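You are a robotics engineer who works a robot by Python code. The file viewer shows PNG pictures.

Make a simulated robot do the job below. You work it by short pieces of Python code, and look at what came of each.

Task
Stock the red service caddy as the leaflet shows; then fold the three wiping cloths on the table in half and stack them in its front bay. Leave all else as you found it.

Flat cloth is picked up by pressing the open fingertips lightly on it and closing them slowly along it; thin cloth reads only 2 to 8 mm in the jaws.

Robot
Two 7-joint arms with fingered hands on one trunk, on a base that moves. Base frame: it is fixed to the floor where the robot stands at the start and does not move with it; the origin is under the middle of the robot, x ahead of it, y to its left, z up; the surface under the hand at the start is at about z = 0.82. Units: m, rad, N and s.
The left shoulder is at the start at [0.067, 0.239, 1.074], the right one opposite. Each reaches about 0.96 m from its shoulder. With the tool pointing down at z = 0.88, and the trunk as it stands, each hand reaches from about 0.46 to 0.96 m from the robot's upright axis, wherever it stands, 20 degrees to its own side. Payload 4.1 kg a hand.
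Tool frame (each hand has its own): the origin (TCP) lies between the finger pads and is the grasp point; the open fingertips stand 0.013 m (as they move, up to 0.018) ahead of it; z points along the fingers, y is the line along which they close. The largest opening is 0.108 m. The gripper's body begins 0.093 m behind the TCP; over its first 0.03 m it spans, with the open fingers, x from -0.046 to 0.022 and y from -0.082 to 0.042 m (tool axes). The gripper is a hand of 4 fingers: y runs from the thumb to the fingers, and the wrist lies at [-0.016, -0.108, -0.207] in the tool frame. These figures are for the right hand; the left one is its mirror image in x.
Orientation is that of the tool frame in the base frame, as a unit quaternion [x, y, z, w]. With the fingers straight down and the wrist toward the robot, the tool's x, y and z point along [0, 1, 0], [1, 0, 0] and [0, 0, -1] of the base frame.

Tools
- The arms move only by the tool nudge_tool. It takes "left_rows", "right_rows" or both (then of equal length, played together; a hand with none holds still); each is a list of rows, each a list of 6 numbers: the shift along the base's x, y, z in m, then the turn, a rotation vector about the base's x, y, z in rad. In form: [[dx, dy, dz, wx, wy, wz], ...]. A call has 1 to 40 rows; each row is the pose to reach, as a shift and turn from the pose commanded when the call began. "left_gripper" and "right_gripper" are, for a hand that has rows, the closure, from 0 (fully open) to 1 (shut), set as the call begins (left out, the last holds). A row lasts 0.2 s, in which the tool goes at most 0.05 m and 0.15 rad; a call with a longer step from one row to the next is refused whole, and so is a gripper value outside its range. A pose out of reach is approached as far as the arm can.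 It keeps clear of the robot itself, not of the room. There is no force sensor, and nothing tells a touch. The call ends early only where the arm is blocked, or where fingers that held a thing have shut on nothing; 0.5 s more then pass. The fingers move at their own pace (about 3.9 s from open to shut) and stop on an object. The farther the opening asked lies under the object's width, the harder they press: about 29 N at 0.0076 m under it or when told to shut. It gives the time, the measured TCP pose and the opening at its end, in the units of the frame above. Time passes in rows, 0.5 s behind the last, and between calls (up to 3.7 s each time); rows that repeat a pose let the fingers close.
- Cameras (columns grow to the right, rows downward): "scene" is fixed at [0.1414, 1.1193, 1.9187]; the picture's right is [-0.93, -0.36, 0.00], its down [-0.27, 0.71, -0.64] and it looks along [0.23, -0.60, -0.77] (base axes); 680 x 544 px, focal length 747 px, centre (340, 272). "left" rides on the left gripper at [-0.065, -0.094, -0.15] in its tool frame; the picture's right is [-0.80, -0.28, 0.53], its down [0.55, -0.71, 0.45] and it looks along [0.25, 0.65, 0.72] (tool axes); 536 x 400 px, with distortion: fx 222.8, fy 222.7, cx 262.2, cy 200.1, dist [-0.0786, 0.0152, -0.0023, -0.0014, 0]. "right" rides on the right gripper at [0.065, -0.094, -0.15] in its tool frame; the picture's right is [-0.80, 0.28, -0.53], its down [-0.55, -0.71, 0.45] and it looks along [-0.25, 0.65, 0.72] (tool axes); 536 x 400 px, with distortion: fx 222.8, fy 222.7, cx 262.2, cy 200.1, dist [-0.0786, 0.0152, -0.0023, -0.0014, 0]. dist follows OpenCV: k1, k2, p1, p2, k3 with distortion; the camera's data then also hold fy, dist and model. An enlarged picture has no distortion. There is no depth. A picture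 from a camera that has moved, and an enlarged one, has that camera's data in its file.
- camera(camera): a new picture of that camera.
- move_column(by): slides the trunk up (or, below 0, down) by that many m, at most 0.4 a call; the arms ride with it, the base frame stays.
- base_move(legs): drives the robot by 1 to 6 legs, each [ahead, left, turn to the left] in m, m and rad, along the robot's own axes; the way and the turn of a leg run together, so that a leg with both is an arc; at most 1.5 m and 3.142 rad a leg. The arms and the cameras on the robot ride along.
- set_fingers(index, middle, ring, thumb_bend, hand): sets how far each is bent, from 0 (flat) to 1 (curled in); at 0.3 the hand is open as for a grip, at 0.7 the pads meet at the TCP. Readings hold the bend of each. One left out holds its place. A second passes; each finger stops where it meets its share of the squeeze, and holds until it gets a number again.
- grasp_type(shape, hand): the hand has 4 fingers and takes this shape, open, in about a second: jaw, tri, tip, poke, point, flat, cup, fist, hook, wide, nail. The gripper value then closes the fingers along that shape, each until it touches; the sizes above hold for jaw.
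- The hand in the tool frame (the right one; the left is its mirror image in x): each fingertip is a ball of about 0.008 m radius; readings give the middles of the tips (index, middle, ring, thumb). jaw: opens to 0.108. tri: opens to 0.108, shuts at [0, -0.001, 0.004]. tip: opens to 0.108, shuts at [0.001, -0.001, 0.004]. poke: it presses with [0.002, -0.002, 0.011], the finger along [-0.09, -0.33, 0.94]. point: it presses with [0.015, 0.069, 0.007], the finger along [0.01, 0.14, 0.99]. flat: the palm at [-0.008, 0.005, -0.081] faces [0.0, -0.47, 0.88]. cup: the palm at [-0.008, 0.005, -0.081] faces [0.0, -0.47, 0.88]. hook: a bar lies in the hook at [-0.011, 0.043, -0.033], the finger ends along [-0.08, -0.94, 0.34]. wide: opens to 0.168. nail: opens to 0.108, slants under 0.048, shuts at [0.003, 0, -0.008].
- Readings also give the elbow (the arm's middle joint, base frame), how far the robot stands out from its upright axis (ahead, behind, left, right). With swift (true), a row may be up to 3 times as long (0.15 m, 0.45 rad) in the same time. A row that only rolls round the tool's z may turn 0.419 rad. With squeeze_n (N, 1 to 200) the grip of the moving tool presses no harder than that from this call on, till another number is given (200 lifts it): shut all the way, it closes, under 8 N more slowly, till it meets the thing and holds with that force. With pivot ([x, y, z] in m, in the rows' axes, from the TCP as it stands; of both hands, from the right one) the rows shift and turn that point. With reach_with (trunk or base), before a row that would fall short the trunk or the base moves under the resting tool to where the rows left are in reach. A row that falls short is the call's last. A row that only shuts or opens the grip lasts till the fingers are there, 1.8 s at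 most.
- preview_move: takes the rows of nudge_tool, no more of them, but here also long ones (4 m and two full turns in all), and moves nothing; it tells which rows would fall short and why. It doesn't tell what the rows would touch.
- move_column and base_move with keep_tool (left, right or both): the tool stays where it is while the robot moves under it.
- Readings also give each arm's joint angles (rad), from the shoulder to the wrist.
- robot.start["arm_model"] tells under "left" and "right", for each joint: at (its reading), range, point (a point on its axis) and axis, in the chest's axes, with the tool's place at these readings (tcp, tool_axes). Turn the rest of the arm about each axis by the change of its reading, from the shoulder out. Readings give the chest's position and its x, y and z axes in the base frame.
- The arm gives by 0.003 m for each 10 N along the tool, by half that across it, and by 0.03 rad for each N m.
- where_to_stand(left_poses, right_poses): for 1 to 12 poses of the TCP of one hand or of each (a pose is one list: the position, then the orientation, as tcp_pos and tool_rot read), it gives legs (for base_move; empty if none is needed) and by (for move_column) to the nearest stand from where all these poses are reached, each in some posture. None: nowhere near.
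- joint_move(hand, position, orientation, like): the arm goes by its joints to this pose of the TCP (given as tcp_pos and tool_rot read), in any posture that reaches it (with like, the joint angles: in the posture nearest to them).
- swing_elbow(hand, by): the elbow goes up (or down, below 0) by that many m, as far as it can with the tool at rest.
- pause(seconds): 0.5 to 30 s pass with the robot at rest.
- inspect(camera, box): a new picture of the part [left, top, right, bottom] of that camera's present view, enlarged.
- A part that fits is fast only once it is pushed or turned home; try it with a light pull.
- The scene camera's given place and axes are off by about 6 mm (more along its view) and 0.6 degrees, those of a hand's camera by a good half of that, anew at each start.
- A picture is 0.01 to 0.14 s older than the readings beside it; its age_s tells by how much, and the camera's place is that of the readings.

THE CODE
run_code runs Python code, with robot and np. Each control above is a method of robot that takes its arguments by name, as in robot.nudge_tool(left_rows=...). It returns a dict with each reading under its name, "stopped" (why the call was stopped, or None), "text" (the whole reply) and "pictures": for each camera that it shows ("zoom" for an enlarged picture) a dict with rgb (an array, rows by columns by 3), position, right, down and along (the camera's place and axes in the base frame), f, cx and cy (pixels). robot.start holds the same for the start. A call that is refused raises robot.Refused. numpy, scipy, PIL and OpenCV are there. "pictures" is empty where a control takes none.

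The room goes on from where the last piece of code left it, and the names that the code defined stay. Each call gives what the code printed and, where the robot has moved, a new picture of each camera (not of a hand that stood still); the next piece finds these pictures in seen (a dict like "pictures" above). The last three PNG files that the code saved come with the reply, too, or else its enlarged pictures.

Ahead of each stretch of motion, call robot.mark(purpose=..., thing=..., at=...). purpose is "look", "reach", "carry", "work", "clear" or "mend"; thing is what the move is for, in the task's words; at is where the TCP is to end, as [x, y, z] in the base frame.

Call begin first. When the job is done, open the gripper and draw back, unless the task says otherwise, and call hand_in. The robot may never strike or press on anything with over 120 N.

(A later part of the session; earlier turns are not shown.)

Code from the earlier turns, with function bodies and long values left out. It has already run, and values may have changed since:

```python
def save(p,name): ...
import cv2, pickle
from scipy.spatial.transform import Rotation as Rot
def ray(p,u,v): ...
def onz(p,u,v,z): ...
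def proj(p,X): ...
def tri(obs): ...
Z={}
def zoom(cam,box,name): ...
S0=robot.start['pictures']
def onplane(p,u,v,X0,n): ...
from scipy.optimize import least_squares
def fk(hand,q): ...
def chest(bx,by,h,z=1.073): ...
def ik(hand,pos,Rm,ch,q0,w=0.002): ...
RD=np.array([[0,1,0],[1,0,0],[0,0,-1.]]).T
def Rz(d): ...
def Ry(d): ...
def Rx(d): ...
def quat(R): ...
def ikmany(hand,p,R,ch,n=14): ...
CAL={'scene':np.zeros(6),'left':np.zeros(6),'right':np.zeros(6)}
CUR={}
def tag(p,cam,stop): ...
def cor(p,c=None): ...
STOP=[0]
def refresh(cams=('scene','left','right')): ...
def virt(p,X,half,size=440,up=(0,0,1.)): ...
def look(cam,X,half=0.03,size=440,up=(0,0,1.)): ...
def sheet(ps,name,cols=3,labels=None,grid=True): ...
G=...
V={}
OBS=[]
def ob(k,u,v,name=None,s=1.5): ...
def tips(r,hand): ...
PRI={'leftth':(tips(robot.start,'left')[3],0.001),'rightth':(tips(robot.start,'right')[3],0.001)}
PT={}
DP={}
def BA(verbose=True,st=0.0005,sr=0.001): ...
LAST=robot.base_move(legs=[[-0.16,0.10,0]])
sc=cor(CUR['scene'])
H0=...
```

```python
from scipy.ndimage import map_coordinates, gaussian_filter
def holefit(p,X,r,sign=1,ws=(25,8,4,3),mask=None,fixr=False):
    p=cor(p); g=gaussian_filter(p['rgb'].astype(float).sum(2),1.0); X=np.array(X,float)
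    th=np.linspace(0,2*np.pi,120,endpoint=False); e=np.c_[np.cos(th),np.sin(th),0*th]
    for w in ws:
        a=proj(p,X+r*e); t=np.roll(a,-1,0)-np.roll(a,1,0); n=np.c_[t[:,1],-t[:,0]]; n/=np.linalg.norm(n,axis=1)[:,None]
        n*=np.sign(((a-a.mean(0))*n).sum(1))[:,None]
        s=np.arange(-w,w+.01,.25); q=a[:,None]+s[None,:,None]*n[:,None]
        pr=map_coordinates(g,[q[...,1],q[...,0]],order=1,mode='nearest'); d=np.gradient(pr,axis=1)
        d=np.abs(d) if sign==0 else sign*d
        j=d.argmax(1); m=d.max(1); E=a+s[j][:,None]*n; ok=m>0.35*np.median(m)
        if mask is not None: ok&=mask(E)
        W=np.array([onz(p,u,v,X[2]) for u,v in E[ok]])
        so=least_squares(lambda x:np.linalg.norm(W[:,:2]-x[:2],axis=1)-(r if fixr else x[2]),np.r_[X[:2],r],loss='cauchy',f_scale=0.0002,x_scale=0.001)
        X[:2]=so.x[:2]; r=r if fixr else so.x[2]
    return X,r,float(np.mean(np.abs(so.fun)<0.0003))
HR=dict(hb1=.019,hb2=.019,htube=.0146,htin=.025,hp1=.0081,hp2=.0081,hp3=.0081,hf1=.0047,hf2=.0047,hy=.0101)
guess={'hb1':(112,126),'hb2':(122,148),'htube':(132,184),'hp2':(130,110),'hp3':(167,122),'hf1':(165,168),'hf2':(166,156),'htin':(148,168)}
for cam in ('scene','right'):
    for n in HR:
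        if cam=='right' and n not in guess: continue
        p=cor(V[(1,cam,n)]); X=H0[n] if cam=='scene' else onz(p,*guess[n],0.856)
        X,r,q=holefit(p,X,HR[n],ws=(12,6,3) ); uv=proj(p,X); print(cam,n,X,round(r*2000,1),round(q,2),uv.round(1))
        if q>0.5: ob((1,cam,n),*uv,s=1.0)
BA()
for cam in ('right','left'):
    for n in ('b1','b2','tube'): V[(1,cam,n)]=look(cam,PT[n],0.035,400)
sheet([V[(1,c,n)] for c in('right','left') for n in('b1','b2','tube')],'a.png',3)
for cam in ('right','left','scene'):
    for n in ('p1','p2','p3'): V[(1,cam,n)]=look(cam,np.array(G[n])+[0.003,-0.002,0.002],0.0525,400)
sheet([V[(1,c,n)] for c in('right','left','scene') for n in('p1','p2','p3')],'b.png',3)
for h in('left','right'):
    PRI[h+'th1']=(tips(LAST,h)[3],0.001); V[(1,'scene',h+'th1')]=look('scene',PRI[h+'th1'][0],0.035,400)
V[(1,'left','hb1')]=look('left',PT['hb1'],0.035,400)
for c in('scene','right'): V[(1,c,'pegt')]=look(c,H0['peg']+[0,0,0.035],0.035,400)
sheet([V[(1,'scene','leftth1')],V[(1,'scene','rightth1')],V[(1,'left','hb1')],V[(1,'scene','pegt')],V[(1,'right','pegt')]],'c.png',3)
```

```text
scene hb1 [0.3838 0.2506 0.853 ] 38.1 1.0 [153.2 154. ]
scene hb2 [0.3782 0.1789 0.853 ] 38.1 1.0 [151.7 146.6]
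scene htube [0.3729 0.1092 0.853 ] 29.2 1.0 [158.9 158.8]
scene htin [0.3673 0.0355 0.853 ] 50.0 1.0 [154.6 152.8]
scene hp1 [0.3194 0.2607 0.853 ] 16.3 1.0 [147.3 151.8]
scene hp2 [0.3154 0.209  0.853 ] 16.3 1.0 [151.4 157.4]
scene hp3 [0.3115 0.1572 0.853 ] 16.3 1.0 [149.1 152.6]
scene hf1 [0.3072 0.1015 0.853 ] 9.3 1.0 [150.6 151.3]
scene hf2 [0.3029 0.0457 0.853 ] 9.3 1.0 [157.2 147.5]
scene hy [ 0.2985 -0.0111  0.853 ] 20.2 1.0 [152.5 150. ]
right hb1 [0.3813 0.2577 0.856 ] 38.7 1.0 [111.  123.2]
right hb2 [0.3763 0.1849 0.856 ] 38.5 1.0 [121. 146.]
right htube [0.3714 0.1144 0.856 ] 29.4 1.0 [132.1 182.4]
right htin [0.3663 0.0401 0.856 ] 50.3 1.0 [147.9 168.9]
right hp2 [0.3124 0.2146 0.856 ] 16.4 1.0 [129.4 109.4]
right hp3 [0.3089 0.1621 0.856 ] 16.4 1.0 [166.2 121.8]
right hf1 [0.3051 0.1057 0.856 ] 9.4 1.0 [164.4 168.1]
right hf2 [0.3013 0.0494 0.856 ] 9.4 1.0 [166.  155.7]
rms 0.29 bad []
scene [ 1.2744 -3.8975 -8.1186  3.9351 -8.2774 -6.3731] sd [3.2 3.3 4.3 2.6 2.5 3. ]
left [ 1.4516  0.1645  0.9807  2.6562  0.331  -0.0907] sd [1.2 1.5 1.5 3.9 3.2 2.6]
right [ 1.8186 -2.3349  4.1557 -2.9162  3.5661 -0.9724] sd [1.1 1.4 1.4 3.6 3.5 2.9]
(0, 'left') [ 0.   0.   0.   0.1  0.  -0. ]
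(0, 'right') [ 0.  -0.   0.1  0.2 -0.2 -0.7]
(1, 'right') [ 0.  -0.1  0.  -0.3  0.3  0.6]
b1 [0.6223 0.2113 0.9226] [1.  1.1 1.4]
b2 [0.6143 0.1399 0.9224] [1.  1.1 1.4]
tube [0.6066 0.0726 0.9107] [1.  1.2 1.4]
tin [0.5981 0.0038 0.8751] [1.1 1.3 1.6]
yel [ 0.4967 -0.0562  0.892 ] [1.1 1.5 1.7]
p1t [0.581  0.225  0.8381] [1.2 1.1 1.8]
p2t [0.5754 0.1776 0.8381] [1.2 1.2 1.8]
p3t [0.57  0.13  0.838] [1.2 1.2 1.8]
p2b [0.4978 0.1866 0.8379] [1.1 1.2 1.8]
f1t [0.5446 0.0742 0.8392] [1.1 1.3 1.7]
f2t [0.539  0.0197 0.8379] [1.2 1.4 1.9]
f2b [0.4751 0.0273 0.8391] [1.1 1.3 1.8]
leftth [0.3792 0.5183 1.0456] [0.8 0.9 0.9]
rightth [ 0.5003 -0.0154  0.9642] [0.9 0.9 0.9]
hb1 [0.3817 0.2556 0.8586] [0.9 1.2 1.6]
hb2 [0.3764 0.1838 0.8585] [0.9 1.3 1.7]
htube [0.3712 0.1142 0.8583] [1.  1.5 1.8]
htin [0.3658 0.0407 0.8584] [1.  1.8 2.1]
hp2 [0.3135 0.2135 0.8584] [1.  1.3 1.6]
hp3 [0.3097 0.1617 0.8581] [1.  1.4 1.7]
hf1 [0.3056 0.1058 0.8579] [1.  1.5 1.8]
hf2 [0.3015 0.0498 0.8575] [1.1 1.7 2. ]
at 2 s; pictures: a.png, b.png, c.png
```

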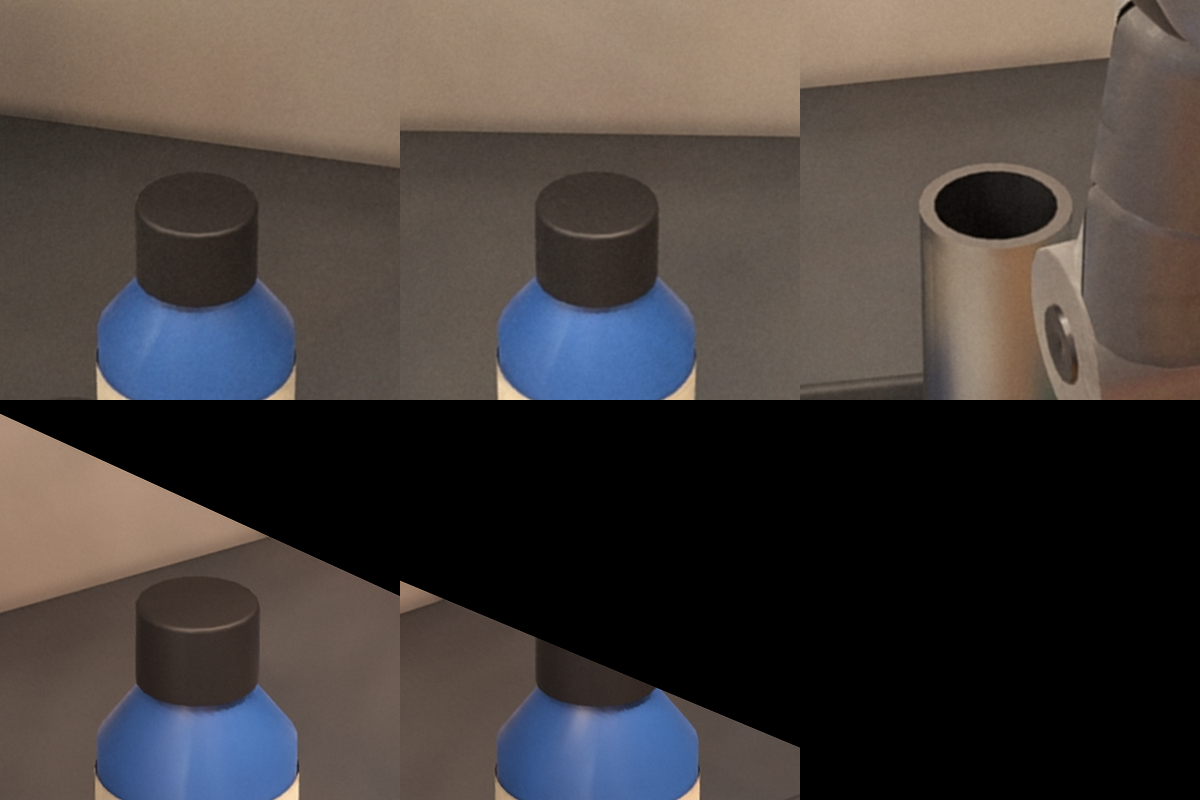

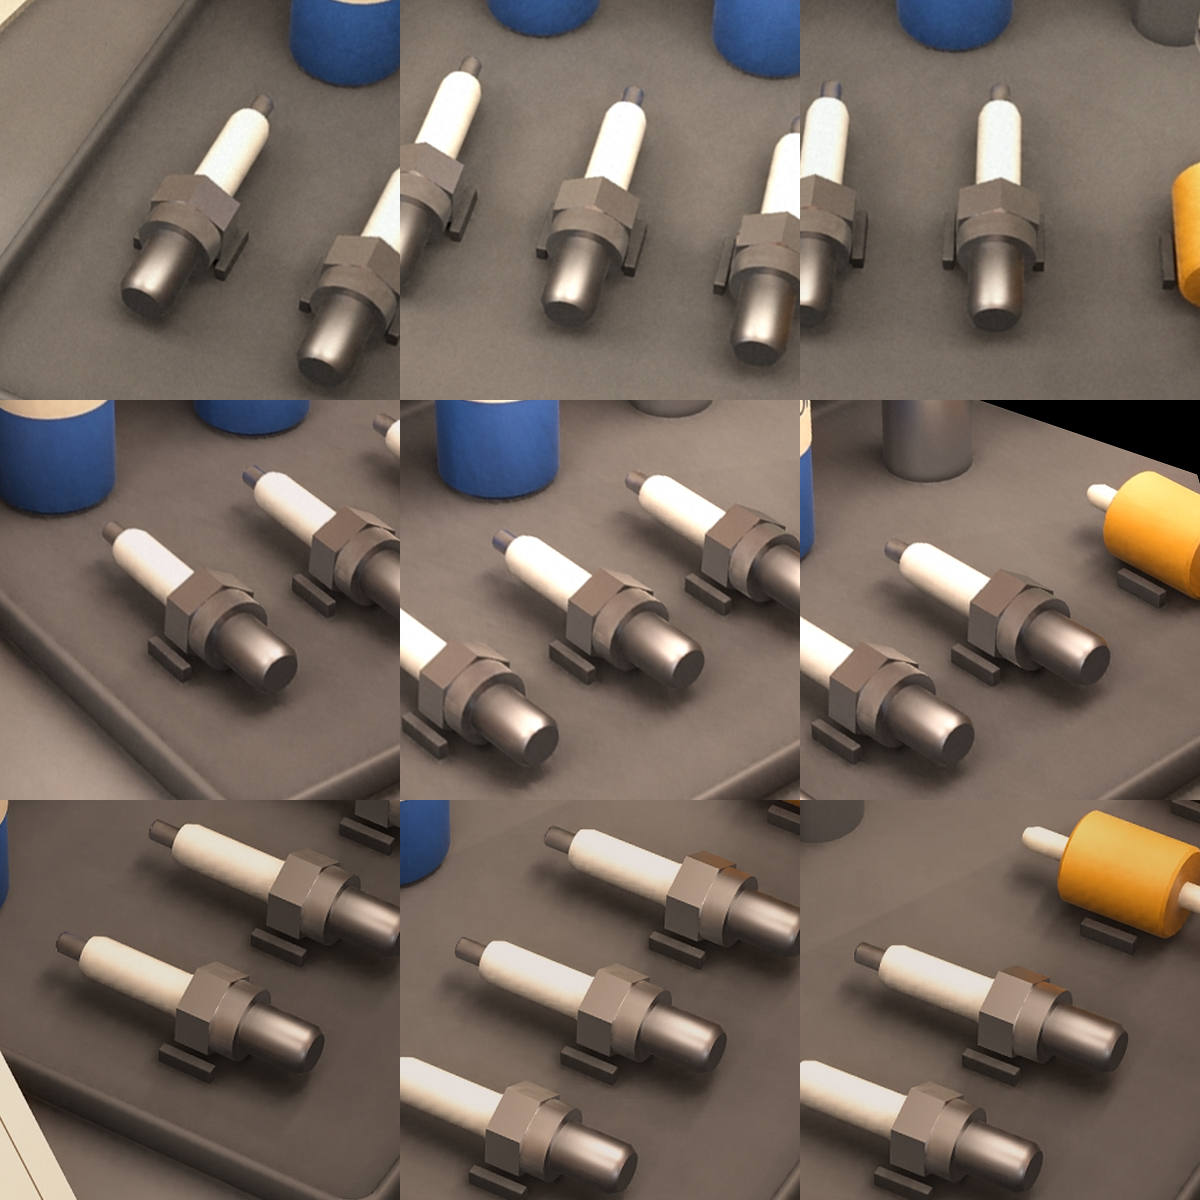

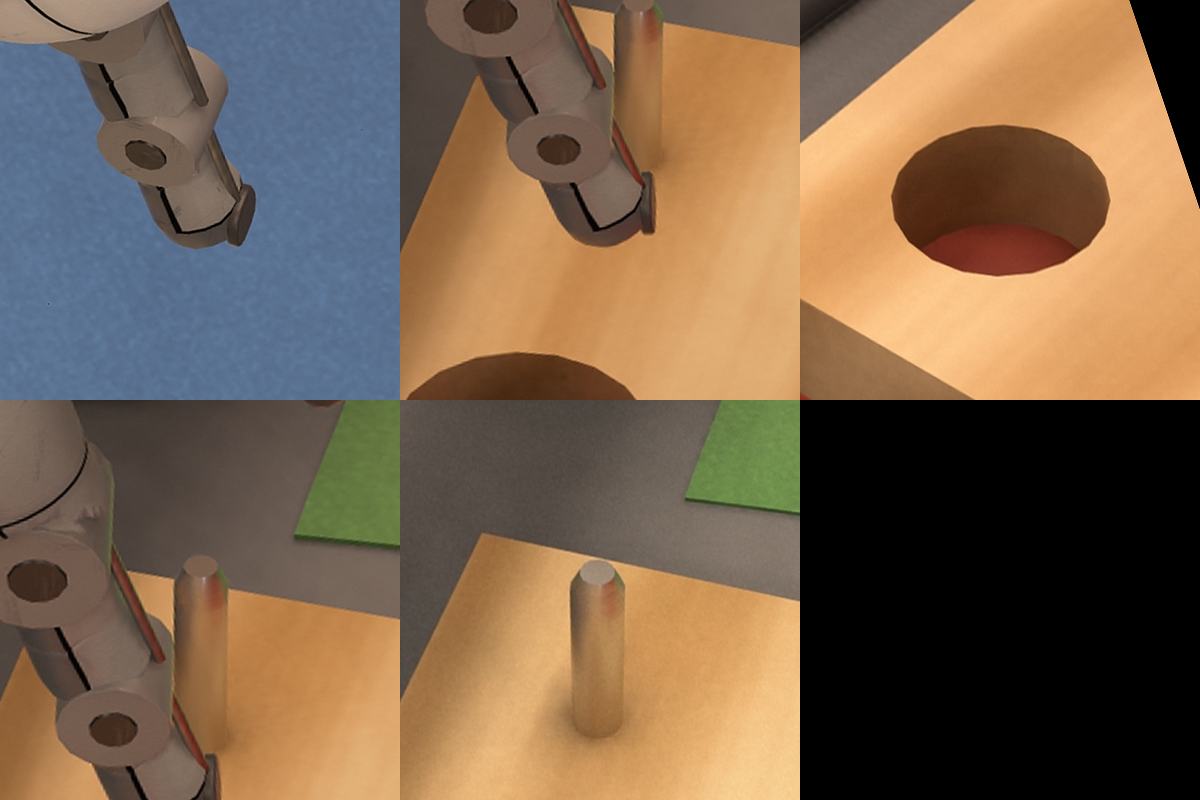

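```python
for k,uv,nm in [((1,'right','b1'),(196.5,204.5),None),((1,'right','b2'),(197,204.5),None),((1,'right','tube'),(196,204.5),None),((1,'left','b1'),(198,203),None),((1,'left','hb1'),(200.5,200),None),
 ((1,'right','p1'),(141,302),'p1b'),((1,'right','p2'),(166,310),'p2b'),((1,'right','p3'),(195,316),'p3b'),((1,'left','p1'),(281,273),'p1b'),((1,'left','p2'),(289,268),'p2b'),((1,'left','p3'),(295,265),'p3b'),
 ((1,'scene','p1'),(315,254),'p1b'),((1,'scene','p2'),(316,256),'p2b'),((1,'scene','p3'),(319,256),'p3b'),((1,'scene','p1'),(60,141),'p1t'),((1,'scene','p2'),(59,146),'p2t'),((1,'scene','p3'),(58,151),'p3t'),
 ((1,'scene','pegt'),(200,166),None),((1,'right','pegt'),(197,172),None)]: ob(k,*uv,name=nm,s=1.5)
ob((1,'scene','leftth1'),197,203,s=3); ob((1,'scene','rightth1'),203,201,s=3)
BA()
b=cor(tag(Z['b'],'left',1))
for uv in [(52,77),(95,108),(120,93),(200,2),(0,107),(65,0),(155,213),(222,256)]:
    o,d=ray(b,*uv); print(uv,d,[ (o+d*(z-o[2])/d[2]).round(3) for z in (1.245,1.255,1.27,1.28)])
# shelf front lower edge: intersect planes of left and scene cameras
sc=cor(CUR['scene']); 
def plane(p,a,c):
    o,d1=ray(p,*a); _,d2=ray(p,*c); n=np.cross(d1,d2); return o,n/np.linalg.norm(n)
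o1,n1=plane(b,(0,107),(65,0)); o2,n2=plane(sc,(8,478),(398,2))
for y in (0,0.2,0.7): print(np.linalg.solve(np.array([n1,n2,[0,1,0]]),[n1@o1,n2@o2,y]))
for n in ('b1','b2','tube','tin','spool','yel'): V[(1,'scene',n+'F')]=look('scene',np.array(G[n])*[1,1,0]+[0.003,-0.002,0.865],0.06,400)
sheet([V[(1,'scene',n+'F')] for n in ('b1','b2','tube','tin','spool','yel')],'a.png',3)
```

```text
rms 0.49 bad []
scene [ 0.618  -4.0242 -7.9391  3.93   -7.7446 -7.7729] sd [2.6 2.7 2.8 2.1 2.1 2.3]
left [ 1.8625  0.335   1.1024  3.8432 -0.7409  0.125 ] sd [1.1 1.1 1.2 2.7 2.9 2.1]
right [ 1.7032 -1.7508  4.0997 -0.9906  4.9126 -0.6758] sd [1.  1.1 1.1 2.7 2.8 2.4]
(0, 'left') [-0.   0.1  0.1  0.1 -0.1  0.1]
(0, 'right') [-0.1 -0.1  0.2  0.2 -0.3 -0.7]
(1, 'left') [ 0.1 -0.1 -0.1  0.1  0.  -0.1]
(1, 'right') [ 0.1  0.  -0.1 -0.2  0.4  0.7]
b1 [0.6224 0.2113 0.9223] [0.9 1.  1.2]
b2 [0.6145 0.1398 0.922 ] [0.9 1.  1.2]
tube [0.6068 0.0725 0.9103] [0.9 1.1 1.2]
tin [0.5983 0.0037 0.8749] [1.  1.2 1.5]
yel [ 0.4968 -0.056   0.8925] [0.9 1.4 1.6]
p1t [0.5813 0.225  0.8376] [1.  1.  1.4]
p2t [0.5757 0.1776 0.8377] [1.  1.1 1.4]
p3t [0.5704 0.1299 0.8376] [1.  1.1 1.4]
p2b [0.4985 0.1866 0.8375] [0.9 1.  1.3]
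p3b [0.4935 0.139  0.8369] [0.9 1.  1.3]
p1b [0.5036 0.2341 0.838 ] [0.9 1.  1.3]
f1t [0.5448 0.074  0.8392] [1.  1.2 1.6]
f2t [0.5391 0.0196 0.8379] [1.  1.3 1.7]
f2b [0.4753 0.0271 0.8392] [0.9 1.2 1.6]
leftth [0.3792 0.5181 1.0457] [0.7 0.8 0.9]
rightth [ 0.5004 -0.0153  0.9644] [0.8 0.8 0.9]
hb1 [0.3818 0.2552 0.8586] [0.7 0.9 1.2]
hb2 [0.3764 0.1835 0.8585] [0.7 1.  1.2]
htube [0.3713 0.1138 0.8584] [0.8 1.1 1.3]
htin [0.3659 0.0404 0.8586] [0.8 1.3 1.5]
hp2 [0.3136 0.2131 0.8584] [0.7 1.  1.2]
hp3 [0.3098 0.1613 0.8583] [0.7 1.  1.2]
hf1 [0.3057 0.1055 0.8582] [0.7 1.1 1.3]
hf2 [0.3016 0.0497 0.858 ] [0.8 1.2 1.5]
pegt [ 0.3594 -0.0413  0.9   ] [1.1 3.9 3.8]
leftth1 [0.2199 0.6188 1.0452] [0.8 0.8 0.9]
rightth1 [0.3417 0.0847 0.9641] [0.7 0.9 0.9]
(52, 77) [0.8741 0.4455 0.1935] [array([0.411, 0.658, 1.245]), array([0.456, 0.681, 1.255]), array([0.524, 0.716, 1.27 ]), array([0.569, 0.739, 1.28 ])]
(95, 108) [0.8785 0.4476 0.1672] [array([0.447, 0.677, 1.245]), array([0.5  , 0.703, 1.255]), array([0.579, 0.743, 1.27 ]), array([0.631, 0.77 , 1.28 ])]
(120, 93) [0.8903 0.4253 0.1627] [array([0.458, 0.673, 1.245]), array([0.513, 0.7  , 1.255]), array([0.595, 0.739, 1.27 ]), array([0.65 , 0.765, 1.28 ])]
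(200, 2) [0.9338 0.3192 0.1619] [array([0.473, 0.642, 1.245]), array([0.53 , 0.662, 1.255]), array([0.617, 0.691, 1.27 ]), array([0.674, 0.711, 1.28 ])]
(0, 107) [0.8498 0.487  0.2018] [array([0.396, 0.664, 1.245]), array([0.438, 0.688, 1.255]), array([0.501, 0.724, 1.27 ]), array([0.543, 0.748, 1.28 ])]
(65, 0) [0.8966 0.3883 0.2129] [array([0.396, 0.635, 1.245]), array([0.438, 0.653, 1.255]), array([0.501, 0.68 , 1.27 ]), array([0.543, 0.698, 1.28 ])]
(155, 213) [0.8622 0.4963 0.1015] [array([0.607, 0.785, 1.245]), array([0.692, 0.834, 1.255]), array([0.819, 0.908, 1.27 ]), array([0.904, 0.956, 1.28 ])]
(222, 256) [0.8664 0.4969 0.0488] [array([1.062, 1.045, 1.245]), array([1.239, 1.147, 1.255]), array([1.506, 1.3  , 1.27 ]), array([1.683, 1.402, 1.28 ])]
[0.4756 0.     1.2638]
[0.4883 0.2    1.2668]
[0.5202 0.7    1.2745]
at 2 s; pictures: a.png
```

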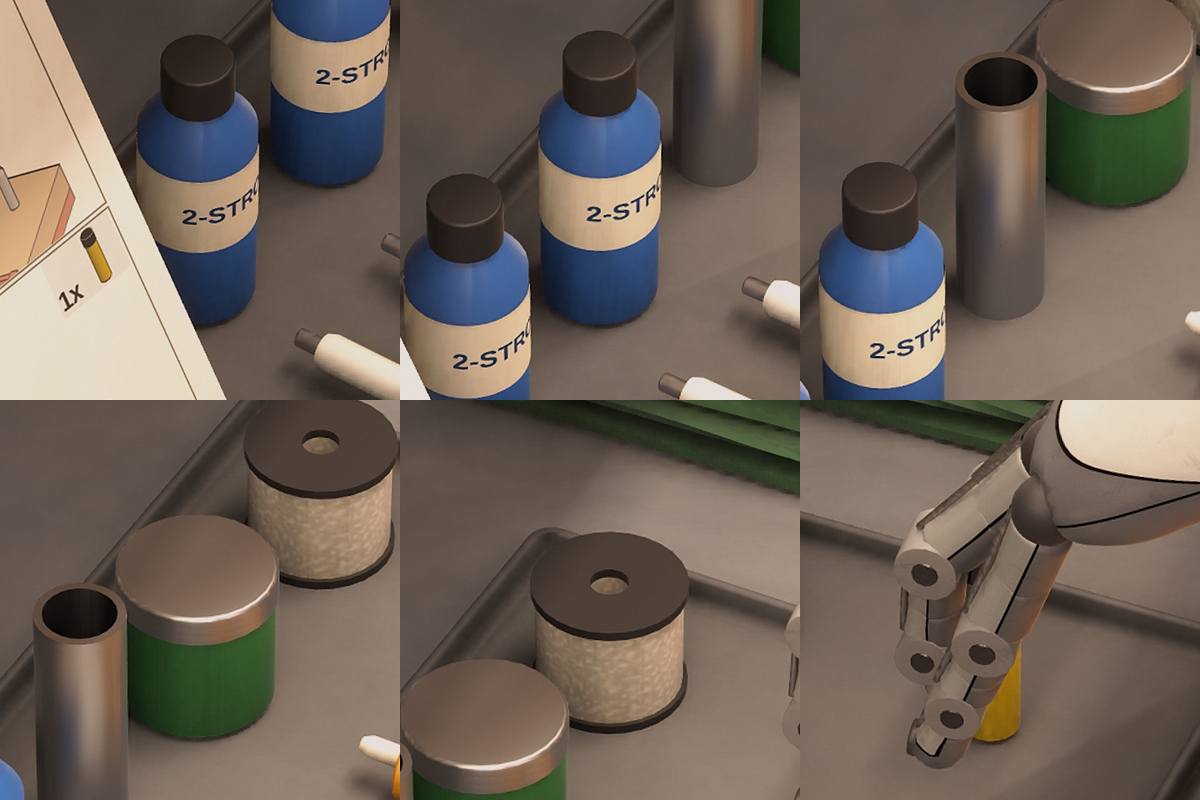

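```python
def pose(r,h): return np.array(r[h+'_tcp_pos'],float),Rot.from_quat(r[h+'_tool_rot']).as_matrix()
CMD={h:pose(LAST,h) for h in('left','right')}
print(LAST['right_tool_rot'],LAST['right_tcp_pos'])
def mkpath(start,wps,v=0.04,w=0.12,blend=0.03,vend=0.008,acc=0.014,nmin=0):
    # wps: list of (pos,R or None[,vmax]); returns list of (pos,R) rows on a corner-rounded path
    P=[np.array(start[0],float)];Rs=[start[1]];VM=[]
    for wp in wps:
        P.append(np.array(wp[0],float));Rs.append(Rs[-1] if wp[1] is None else wp[1]);VM.append(wp[2] if len(wp)>2 else v)
    n=len(P)-1; rv=[Rot.from_matrix(Rs[i+1]@Rs[i].T).as_rotvec() for i in range(n)]
    L=np.array([max(np.linalg.norm(P[i+1]-P[i]),np.linalg.norm(rv[i])*v/w,1e-6) for i in range(n)]); S=np.r_[0,np.cumsum(L)]
    def lin(s):
        i=min(n-1,int(np.searchsorted(S,s,'right')-1)); t=(s-S[i])/L[i]
        return P[i]+t*(P[i+1]-P[i]),Rot.from_rotvec(t*rv[i]).as_matrix()@Rs[i],VM[i]
    def at(s):
        p,R,vm=lin(s)
        for i in range(1,n):
            b=min(blend,L[i-1]*0.5,L[i]*0.5)
            if abs(s-S[i])<b:
                t=(s-S[i]+b)/(2*b); A=lin(S[i]-b)[0];B=lin(S[i]+b)[0]; p=(1-t)**2*A+2*t*(1-t)*P[i]+t*t*B
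        return p,R,vm
    ss=np.linspace(0,S[-1],1500); ds=ss[1]; vv=np.array([lin(s)[2] for s in ss]); vv[0]=min(vv[0],0.008); vv[-1]=min(vv[-1],vend*0.5)
    for i in range(1,len(ss)): vv[i]=min(vv[i],np.sqrt(vv[i-1]**2+2*acc*ds))
    for i in range(len(ss)-2,-1,-1): vv[i]=min(vv[i],np.sqrt(vv[i+1]**2+2*acc*ds))
    T=np.r_[0,np.cumsum(2*ds/(vv[1:]+vv[:-1]))]; N=max(nmin,int(np.ceil(T[-1])))
    return [at(min(S[-1],np.interp(T[-1]*k/N,T,ss)))[:2] for k in range(1,N+1)]
def torows(start,path): return [[float(x) for x in np.r_[p-start[0],Rot.from_matrix(R@start[1].T).as_rotvec()]] for p,R in path]
def brief(r,hs):
    print('t',r['t'],'stopped:',r['stopped'])
    for h in hs:
        p,R=pose(r,h); print(h,'tcp',p,'err mm',((p-CMD[h][0])*1000).round(1),'rot err',(Rot.from_matrix(R@CMD[h][1].T).as_rotvec()*1000).round(0),'w',r[h+'_width'],'bend',r[h+'_bend'],'\n  tips',r[h+'_fingertips'],'\n  q',r[h+'_joint angles'],'elb',r[h+'_elbow'])
def play(paths,grip=None,quiet=False,**kw):
    global LAST
    N=max(len(p) for p in paths.values()); paths={h:list(p)+[p[-1]]*(N-len(p)) for h,p in paths.items()}
    for i0 in range(0,N,40):
        a=dict(kw)
        for h,p in paths.items():
            a[h+'_rows']=torows(CMD[h],p[i0:i0+40])
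            if grip and h in grip and i0==0: a[h+'_gripper']=float(grip[h])
        LAST=robot.nudge_tool(**a); STOP[0]+=1
        for h,p in paths.items(): CMD[h]=p[i0:i0+40][-1]
        if LAST['stopped']: print(LAST['text']); break
    if not quiet: brief(LAST,list(paths))
    return LAST
def go(h,wps,grip=None,hold=0,squeeze=None,quiet=False,**kw):
    p=mkpath(CMD[h],wps,**kw); p=p+[p[-1]]*hold
    return play({h:p},None if grip is None else {h:grip},quiet,**({'squeeze_n':squeeze} if squeeze else {}))
def prev(h,wps,start=None):
    p=mkpath(CMD[h],wps,v=0.08,w=0.25,acc=1); r=robot.preview_move(**{h+'_rows':torows(CMD[h],p[:40])}); print(len(p),r['text'])
b1=PT['b1']; hb1=PT['hb1']
prev('right',[([b1[0],b1[1],0.955],RD),([b1[0],b1[1],0.924],RD),([b1[0],b1[1],0.964],RD),([hb1[0],hb1[1],0.964],RD),([hb1[0],hb1[1],0.93],RD)])
robot.mark(purpose='reach',thing='first oil bottle',at=[float(b1[0]),float(b1[1]),0.924])
LAST=robot.grasp_type(shape='tri',hand='right'); brief(LAST,['right'])
go('right',[([b1[0]-0.001,b1[1],0.962],RD),([b1[0]-0.001,b1[1],0.945],RD)],grip=0.55,blend=0.015)
```

```text
[0.706, 0.708, -0.003, 0.0] [0.4031, 0.0913, 0.9654]
8 every row is in reach
right fingertips at the last pose, as now bent (base frame): [[0.441, 0.263, 0.927], [0.442, 0.244, 0.927], [0.442, 0.226, 0.931], [0.319, 0.247, 0.929]]
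t 3.0 stopped: None
right tcp [0.4026 0.0914 0.9658] err mm [-0.5  0.1  0.4] rot err [0. 0. 0.] w 0.1054 bend [0.3, 0.3, 0.93, 0.31] 
  tips [[0.0097, 0.0614, 0.004], [-0.0099, 0.061, 0.0038], [-0.0271, -0.0081, -0.0565], [-0.0063, -0.0611, 0.0016]] 
  q [1.618, 0.752, -1.129, 1.892, -1.991, 1.625, -1.703] elb [0.289, -0.259, 1.166]
t 6.1 stopped: None
right tcp [0.6199 0.2103 0.9467] err mm [-1.5 -1.   1.7] rot err [ 0. -3.  3.] w 0.0488 bend [0.52, 0.52, 0.95, 0.52] 
  tips [[0.009, 0.0316, 0.0047], [-0.0083, 0.0319, 0.0042], [-0.0266, -0.0067, -0.0602], [-0.003, -0.0323, 0.0034]] 
  q [1.691, 0.272, -1.171, 0.789, -2.058, 1.286, -2.246] elb [0.31, -0.076, 1.14]
at 6 s; pictures: scene, right
```

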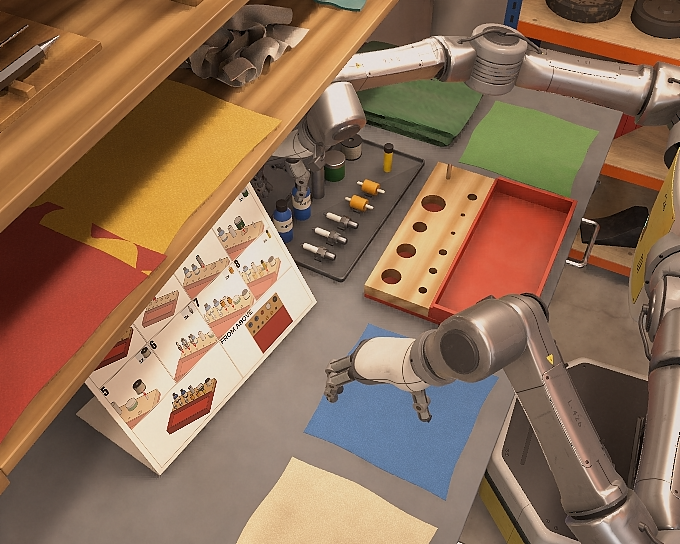

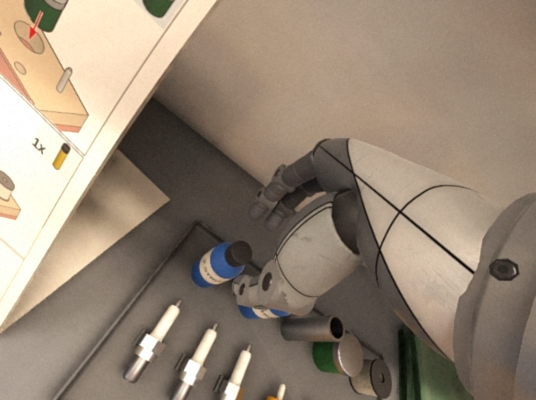

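```python
refresh()
r=robot.camera(camera='right'); print({k:v for k,v in r.items() if k not in('pictures','text')})
# camera mount from the start readings
MR={};MT={}
for h in('left','right'):
    p,R=pose(robot.start,h); c=tag(S0[h],h,0); MR[h]=R.T@c['R0']; MT[h]=R.T@(c['P0']-p); print(h,MT[h],MR[h].T)
def toolcam(h):
    c=CUR[h]; R=c['R0']@MR[h].T; return c['P0']-R@MT[h],R
print(toolcam('right'))
def mark(p,pts,col=(255,0,0)):
    im=p.setdefault('vis',p['rgb'].copy())
    for X in pts:
        u,v=proj(cor(p),X); cv2.drawMarker(im,(int(round(u)),int(round(v))),col,cv2.MARKER_CROSS,9,1)
    return p
def circ(p,X,r,col=(0,255,0),ax=(0,0,1.),n=48):
    im=p.setdefault('vis',p['rgb'].copy()); ax=np.array(ax,float); ax/=np.linalg.norm(ax)
    e1=np.cross(ax,[0.3,0.9,0.1]); e1/=np.linalg.norm(e1); e2=np.cross(ax,e1); th=np.linspace(0,2*np.pi,n,endpoint=False)
    for u,v in proj(cor(p),np.array(X)+r*(np.cos(th)[:,None]*e1+np.sin(th)[:,None]*e2)): cv2.circle(im,(int(round(u*8)),int(round(v*8))),7,col,-1,cv2.LINE_AA,3)
    return p
def ball(p,X,r=0.008,col=(0,255,255)): return circ(p,X,r,col,ax=np.array(X)-p['position'],n=24)
s=STOP[0]
for n in('b1','tube','tin'): V[(s,'right',n)]=look('right',PT[n],0.035,400)
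V[(s,'right','spool')]=look('right',[0.59,-0.067,0.87],0.035,400)
V[(s,'right','tips')]=look('right',pose(LAST,'right')[0],0.05,400)
V[(s,'scene','tips')]=look('scene',pose(LAST,'right')[0],0.05,400)
for c in('right','scene'):
    for T in tips(LAST,'right')[[0,1,3]]: ball(V[(s,c,'tips')],T)
sheet([V[k] for k in V if k[0]==s],'a.png',3); print(s)
```

```text
{'stopped': None, 'taken': ''}
left [-0.0659 -0.0922 -0.1506] [[-0.7982 -0.2831  0.5317]
 [ 0.5484 -0.7067  0.4469]
 [ 0.2492  0.6483  0.7194]]
right [ 0.0645 -0.0932 -0.1504] [[-0.7972  0.2849 -0.5322]
 [-0.5502 -0.7056  0.4465]
 [-0.2483  0.6488  0.7193]]
(array([0.6201, 0.2103, 0.9468]), array([[-0.0017,  1.    ,  0.0022],
       [ 1.    ,  0.0017, -0.0004],
       [-0.0004,  0.0022, -1.    ]]))
2
at 6 s; pictures: a.png
```

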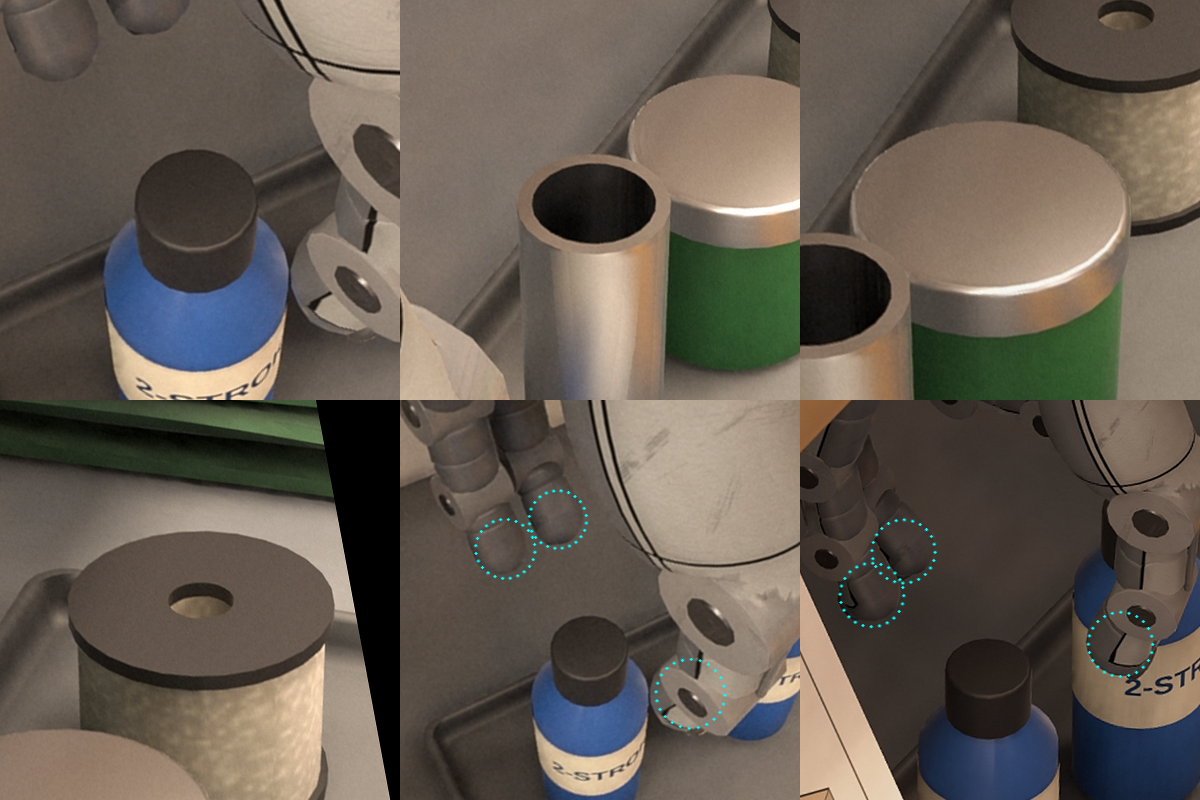

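```python
for n,uv in dict(b1=(196.5,199),tube=(194.5,203),tin=(191,205),spool=(201.5,202)).items(): ob((2,'right',n),*uv)
BA(False); print({n:PT[n] for n in('b1','b2','tube','tin','spool','hb1')},CAL['right'])
def sync(h):
    refresh(); CMD[h]=toolcam(h); return CMD[h]
sync('right'); b1=PT['b1']
tgt=np.array([b1[0]-0.0013,b1[1]+0.0003,0.9205])
go('right',[(tgt,RD)],v=0.015,quiet=True)
go('right',[(tgt,RD)],grip=1.0,squeeze=15,hold=1)
```

```text
rms 0.48 bad []
{'b1': array([0.6227, 0.211 , 0.9218]), 'b2': array([0.6148, 0.1396, 0.9216]), 'tube': array([0.607 , 0.0721, 0.91  ]), 'tin': array([0.5989, 0.003 , 0.8741]), 'spool': array([ 0.5905, -0.0781,  0.8636]), 'hb1': array([0.3818, 0.2551, 0.8582])} [ 0.0015 -0.0019  0.0039 -0.0028  0.0068 -0.0016]
t 9.6 stopped: None
right tcp [0.6213 0.2113 0.92  ] err mm [-0.1 -0.  -0.5] rot err [-1. -1.  3.] w 0.0144 bend [0.68, 0.66, 1.0, 0.62] 
  tips [[0.0101, 0.0094, 0.0039], [-0.0108, 0.0133, 0.0043], [-0.0267, -0.0053, -0.0669], [-0.0009, -0.0178, 0.003]] 
  q [1.66, 0.26, -1.19, 0.791, -2.073, 1.255, -2.229] elb [0.312, -0.076, 1.126]
at 10 s; pictures: scene, right
```

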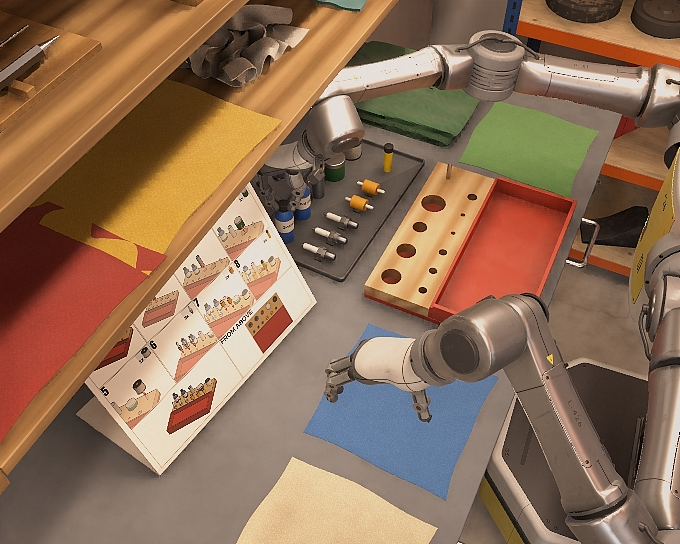

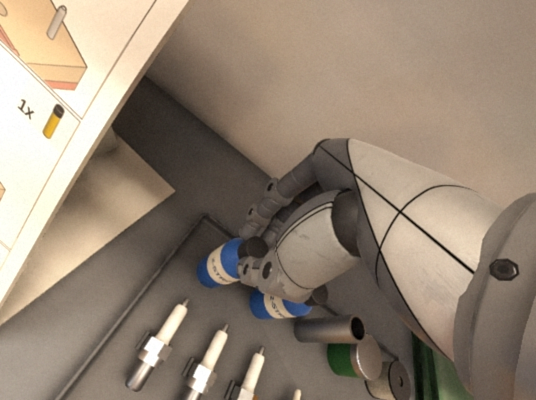

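```python
def circum(T):
    A=2*(T[1:,:2]-T[0,:2]); b=(T[1:,:2]**2).sum(1)-(T[0,:2]**2).sum(); c=np.linalg.solve(A,b); return c,np.linalg.norm(T[0,:2]-c)
refresh(); print(toolcam('right')[0],circum(tips(LAST,'right')[[0,1,3]]))
ps=[]
for c in('scene','right','left'):
    p=look(c,[b1[0],b1[1],0.875],0.06,500)
    circ(p,b1,0.01075); circ(p,[b1[0],b1[1],0.8275],0.0175); circ(p,[b1[0],b1[1],0.886],0.018); circ(p,[b1[0],b1[1],0.856],0.018)
    ps.append(p)
sheet(ps,'a.png',3)
```

```text
[0.6215 0.2113 0.9199] (array([0.6201, 0.2086]), np.float64(0.016651057228852968))
at 10 s; pictures: a.png
```

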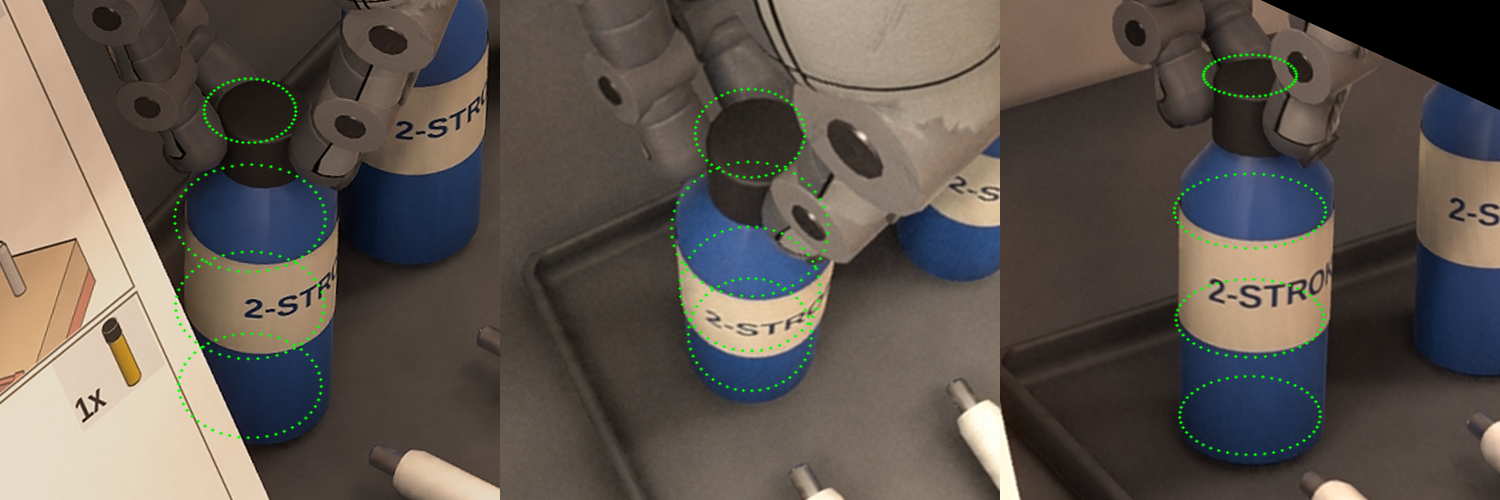

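```python
p0=CMD['right'][0].copy(); hb1=PT['hb1']; off=np.array([-0.0012,-0.0025,0])
dst=np.r_[hb1[:2],0.957]-off
robot.mark(purpose='carry',thing='first oil bottle',at=[float(dst[0]),float(dst[1]),0.928])
go('right',[(np.r_[p0[:2],0.964],RD,0.02),(np.r_[dst[:2],0.964],RD),(dst,RD)],blend=0.018)
refresh(); tc=toolcam('right'); print(tc[0])
ps=[]
for c in('scene','right','left'):
    p=look(c,[hb1[0],hb1[1],0.905],0.06,500); V[('h',c)]=p
    circ(p,hb1,0.019); ps.append(p)
sheet(ps,'a.png',3)
```

```text
t 12.4 stopped: None
right tcp [0.382  0.2575 0.9567] err mm [-1.  -0.1 -0.3] rot err [-1. -1.  3.] w 0.0141 bend [0.69, 0.66, 1.0, 0.62] 
  tips [[0.0101, 0.0094, 0.0039], [-0.0092, 0.0124, 0.0042], [-0.0272, -0.0055, -0.0713], [0.0003, -0.0182, 0.0035]] 
  q [1.749, 0.333, -1.176, 1.585, -2.042, 1.674, -1.587] elb [0.308, -0.092, 1.169]
[0.3822 0.2575 0.9566]
at 12 s; pictures: scene, right, a.png
```

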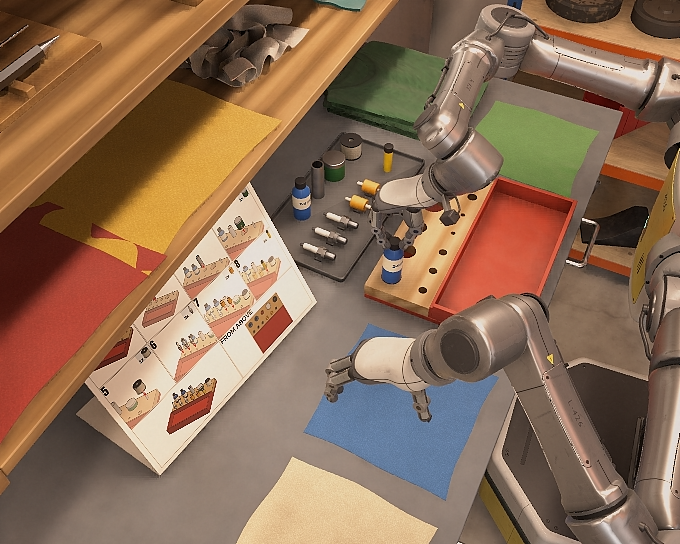

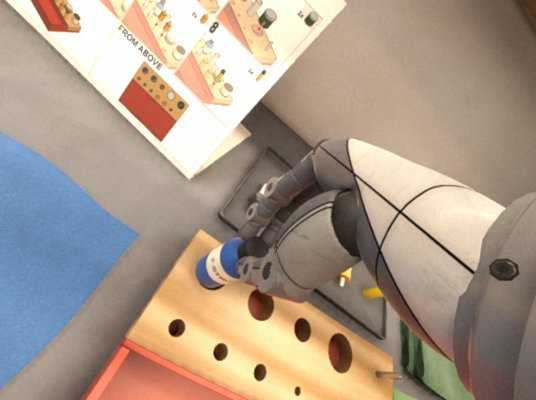

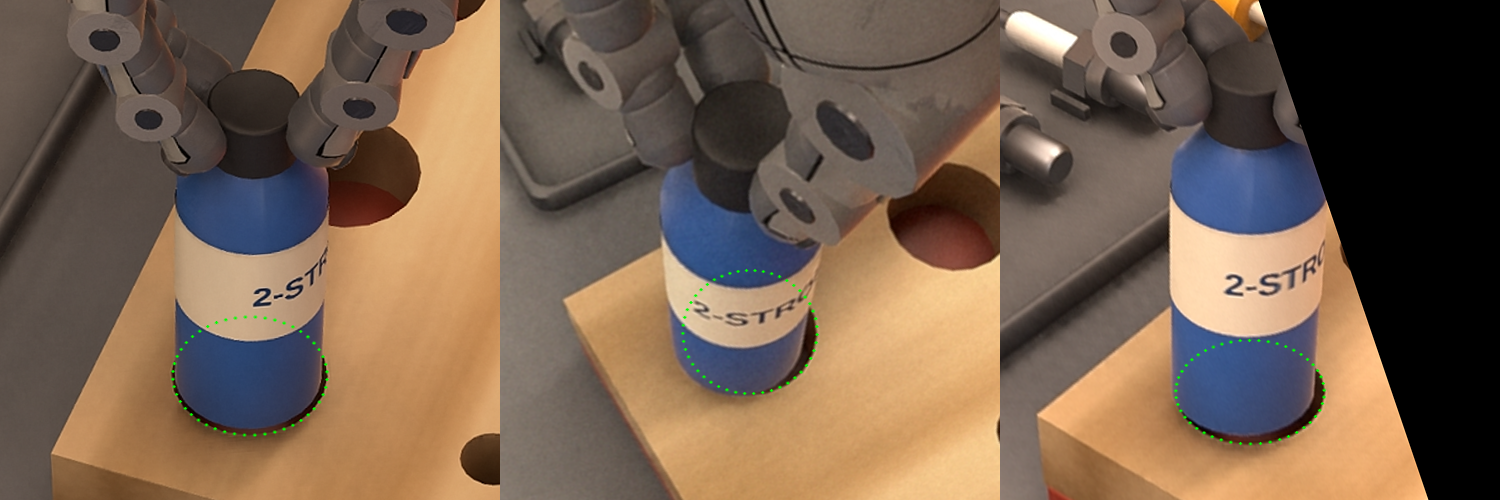

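```python
def cor(p,c=None):
    c=CAL[p['cam']]+DP.get((p['stop'],p['cam']),0) if c is None else c
    p=dict(p); R=p['R0']@Rot.from_rotvec(c[3:]).as_matrix()@p['RV']
    p['position']=p['P0']+p['R0']@c[:3]; p['right'],p['down'],p['along']=R.T
    return p
def addholes(cam,names,minq=0.7):
    for n in names:
        p=look(cam,PT[n],max(0.015,HR[n]*1.5),300)
        if p is None: continue
        try: X,r,q=holefit(p,PT[n],HR[n],ws=(20,8,4))
        except Exception as e: print(n,'fail'); continue
        ok=q>minq and abs(r-HR[n])<0.0004 and np.linalg.norm(X-PT[n])<0.003
        print(cam,n,((X-PT[n])*1000).round(1),round(r*2000,1),round(q,2),'used' if ok else '')
        if ok:
            k=(STOP[0],cam,n); V[k]=p; ob(k,*proj(cor(p),X),s=1.5)
def edges(g,a,n,w):
    s=np.arange(-w-1,w+1.01,.25); q=a[:,None]+s[None,:,None]*n[:,None]
    pr=np.stack([map_coordinates(g[...,c],[q[...,1],q[...,0]],order=1,mode='nearest') for c in range(3)],-1)
    d=np.linalg.norm(np.gradient(pr,axis=1),axis=2); d[:,:4]=0; d[:,-4:]=0
    j=d.argmax(1); return a+s[j][:,None]*n,d.max(1)*4
def rays(p,E):
    D=((E[:,0]-p['cx'])/p['f'])[:,None]*p['right']+((E[:,1]-p['cy'])/p['f'])[:,None]*p['down']+p['along']; return D/np.linalg.norm(D,axis=1)[:,None]
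def silfit(ps,B,ax,prof,ws=(0.004,0.002,0.001,0.0006),tilt_sig=0.05,draw=True,rings=(),ssig=1e-5):
    # B: point on axis, ax: axis; prof: [(s0,s1,r)], rings: [(s,r,'near'|'far')]; lateral place and tilt are fitted (and the place along the axis if ssig is large)
    ps=[cor(p) for p in ps]; gs=[gaussian_filter(np.sqrt(p['rgb'].astype(float))*16,(1,1,0)) for p in ps]
    B0=np.array(B,float); a0=np.array(ax,float)/np.linalg.norm(ax); e1=np.cross(a0,[0.01,1,0.02]); e1/=np.linalg.norm(e1); e2=np.cross(a0,e1)
    def un(x): a=a0+x[2]*e1+x[3]*e2; return B0+x[0]*e1+x[1]*e2+x[5]*a0,a/np.linalg.norm(a)
    x=np.zeros(6)
    for w in ws:
        B,a=un(x); data=[]; rdata=[]
        for p,g in zip(ps,gs):
            o=p['position']; sc_=p['f']/np.linalg.norm(B-o); H,W=g.shape[:2]
            u=(o-B)-((o-B)@a)*a; du=np.linalg.norm(u); u/=du; t=np.cross(a,u)
            for s0,s1,r in prof:
                s=np.arange(s0,s1,0.0007); c=r/du
                for sg in(1,-1):
                    nn=c*u+sg*np.sqrt(1-c*c)*t; Xs=B+s[:,None]*a+r*nn; A=proj(p,Xs); n=proj(p,Xs+0.001*nn)-A; n/=np.linalg.norm(n,axis=1)[:,None]
                    E,m=edges(g,A,n,w*sc_); ok=(m>2.5)&(E.min(1)>3)&(E[:,0]<W-4)&(E[:,1]<H-4)
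                    data.append((p,E[ok],rays(p,E[ok]),r,sg*t,np.minimum(1,m[ok]/8)))
            for s,r,side in rings:
                th=np.linspace(-1.2,1.2,40)+(0 if side=='near' else np.pi); nn=np.cos(th)[:,None]*u+np.sin(th)[:,None]*t; A=proj(p,B+s*a+r*nn)
                tt=np.gradient(A,axis=0); n=np.c_[tt[:,1],-tt[:,0]]; n/=np.linalg.norm(n,axis=1)[:,None]
                E,m=edges(g,A,n,w*sc_); ok=(m>2.5)&(E.min(1)>3)&(E[:,0]<W-4)&(E[:,1]<H-4); rdata.append((p,E[ok],rays(p,E[ok]),s,r,np.minimum(1,m[ok]/8)))
        def res(x):
            B,a=un(x); out=[]
            for p,E,D,r,t,wt in data:
                n=np.cross(a,D); n/=np.linalg.norm(n,axis=1)[:,None]; n*=np.sign(n@t)[:,None]; out.append(n@(p['position']-B)-r-x[4])
            for p,E,D,s,r,wt in rdata:
                C=B+s*a; da=D@a; Q=p['position']+D*(((C-p['position'])@a)/da)[:,None]-C; rr=np.linalg.norm(Q,axis=1); nr=Q/rr[:,None]
                out.append((rr-r-x[4])*np.abs(da)/np.sqrt(da**2+(nr*D).sum(1)**2))
            return out
        wt=np.concatenate([d[-1] for d in data+rdata]); fs=max(0.00015,w/8)
        def f(x):
            e=np.concatenate(res(x))/fs; return np.r_[wt*np.sign(e)*np.sqrt(np.log1p(e*e)),3*x[2:4]/tilt_sig,3*x[4]/0.0003,3*x[5]/ssig]
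        x=least_squares(f,x,x_scale=[.001,.001,.02,.02,.001,.001]).x
    B,a=un(x); rr=res(x); out=[]
    for p in ps:
        im=p['rgb'].copy(); ni=0;nt=0
        for d,e in zip(data+rdata,rr):
            if d[0] is p:
                for (u,v),ee in zip(d[1],e): cv2.circle(im,(int(u*8),int(v*8)),7,(0,255,0) if abs(ee)<0.0003 else (255,0,0),-1,cv2.LINE_AA,3)
                ni+=(np.abs(e)<0.0003).sum(); nt+=len(e)
        p['vis']=im; out.append((p['cam'],int(ni),nt))
    print('fit B',B,'axis',a,'dr mm',round(x[4]*1000,2),out)
    return B,a,ps
PT['hp1']=onz(cor(V[(1,'scene','hp1')]),147.3,151.8,0.8581); PT['hy']=onz(cor(V[(1,'scene','hy')]),152.5,150,0.8581)
addholes('right',['hp1','hp2','hp3','hf1','htube','htin']); BA(False); print(DP[(STOP[0],'right')]*1000, CAL['right']*1000)
hb1=PT['hb1']
BOT=[(0.004,0.026,0.0177),(0.031,0.058,0.018),(0.062,0.068,0.0177),(0.083,0.094,0.01075)]
B,a,ps=silfit([V[('h',c)] for c in('scene','right','left')],np.r_[hb1[:2]+[0,0.002],0.8625],[0,0,1],BOT)
print('hole',hb1,'off',(B-hb1)*1000)
sheet(ps,'a.png',3)
```

```text
right hp1 [-0.3  0.3  0. ] 16.3 1.0 used
right hp2 [-0.   0.2  0. ] 16.3 1.0 used
right hp3 [-0.   0.3  0. ] 16.3 1.0 used
right hf1 [0.1 0.2 0. ] 9.4 1.0 used
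right htube [-0.   0.4  0. ] 29.1 1.0 used
right htin [0.1 0.5 0. ] 49.8 1.0 used
rms 0.47 bad []
[ 0.1009 -0.0044 -0.0015 -0.1536  0.2641  0.2349] [ 1.4924 -1.9685  4.0209 -2.904   7.2958 -1.3708]
fit B [0.3809 0.2596 0.8625] axis [-0.0051 -0.0278  0.9996] dr mm 0.16 [('scene', 132, 170), ('right', 118, 169), ('left', 130, 182)]
hole [0.3818 0.255  0.8581] off [-0.9257  4.581   4.4024]
at 12 s; pictures: a.png
```

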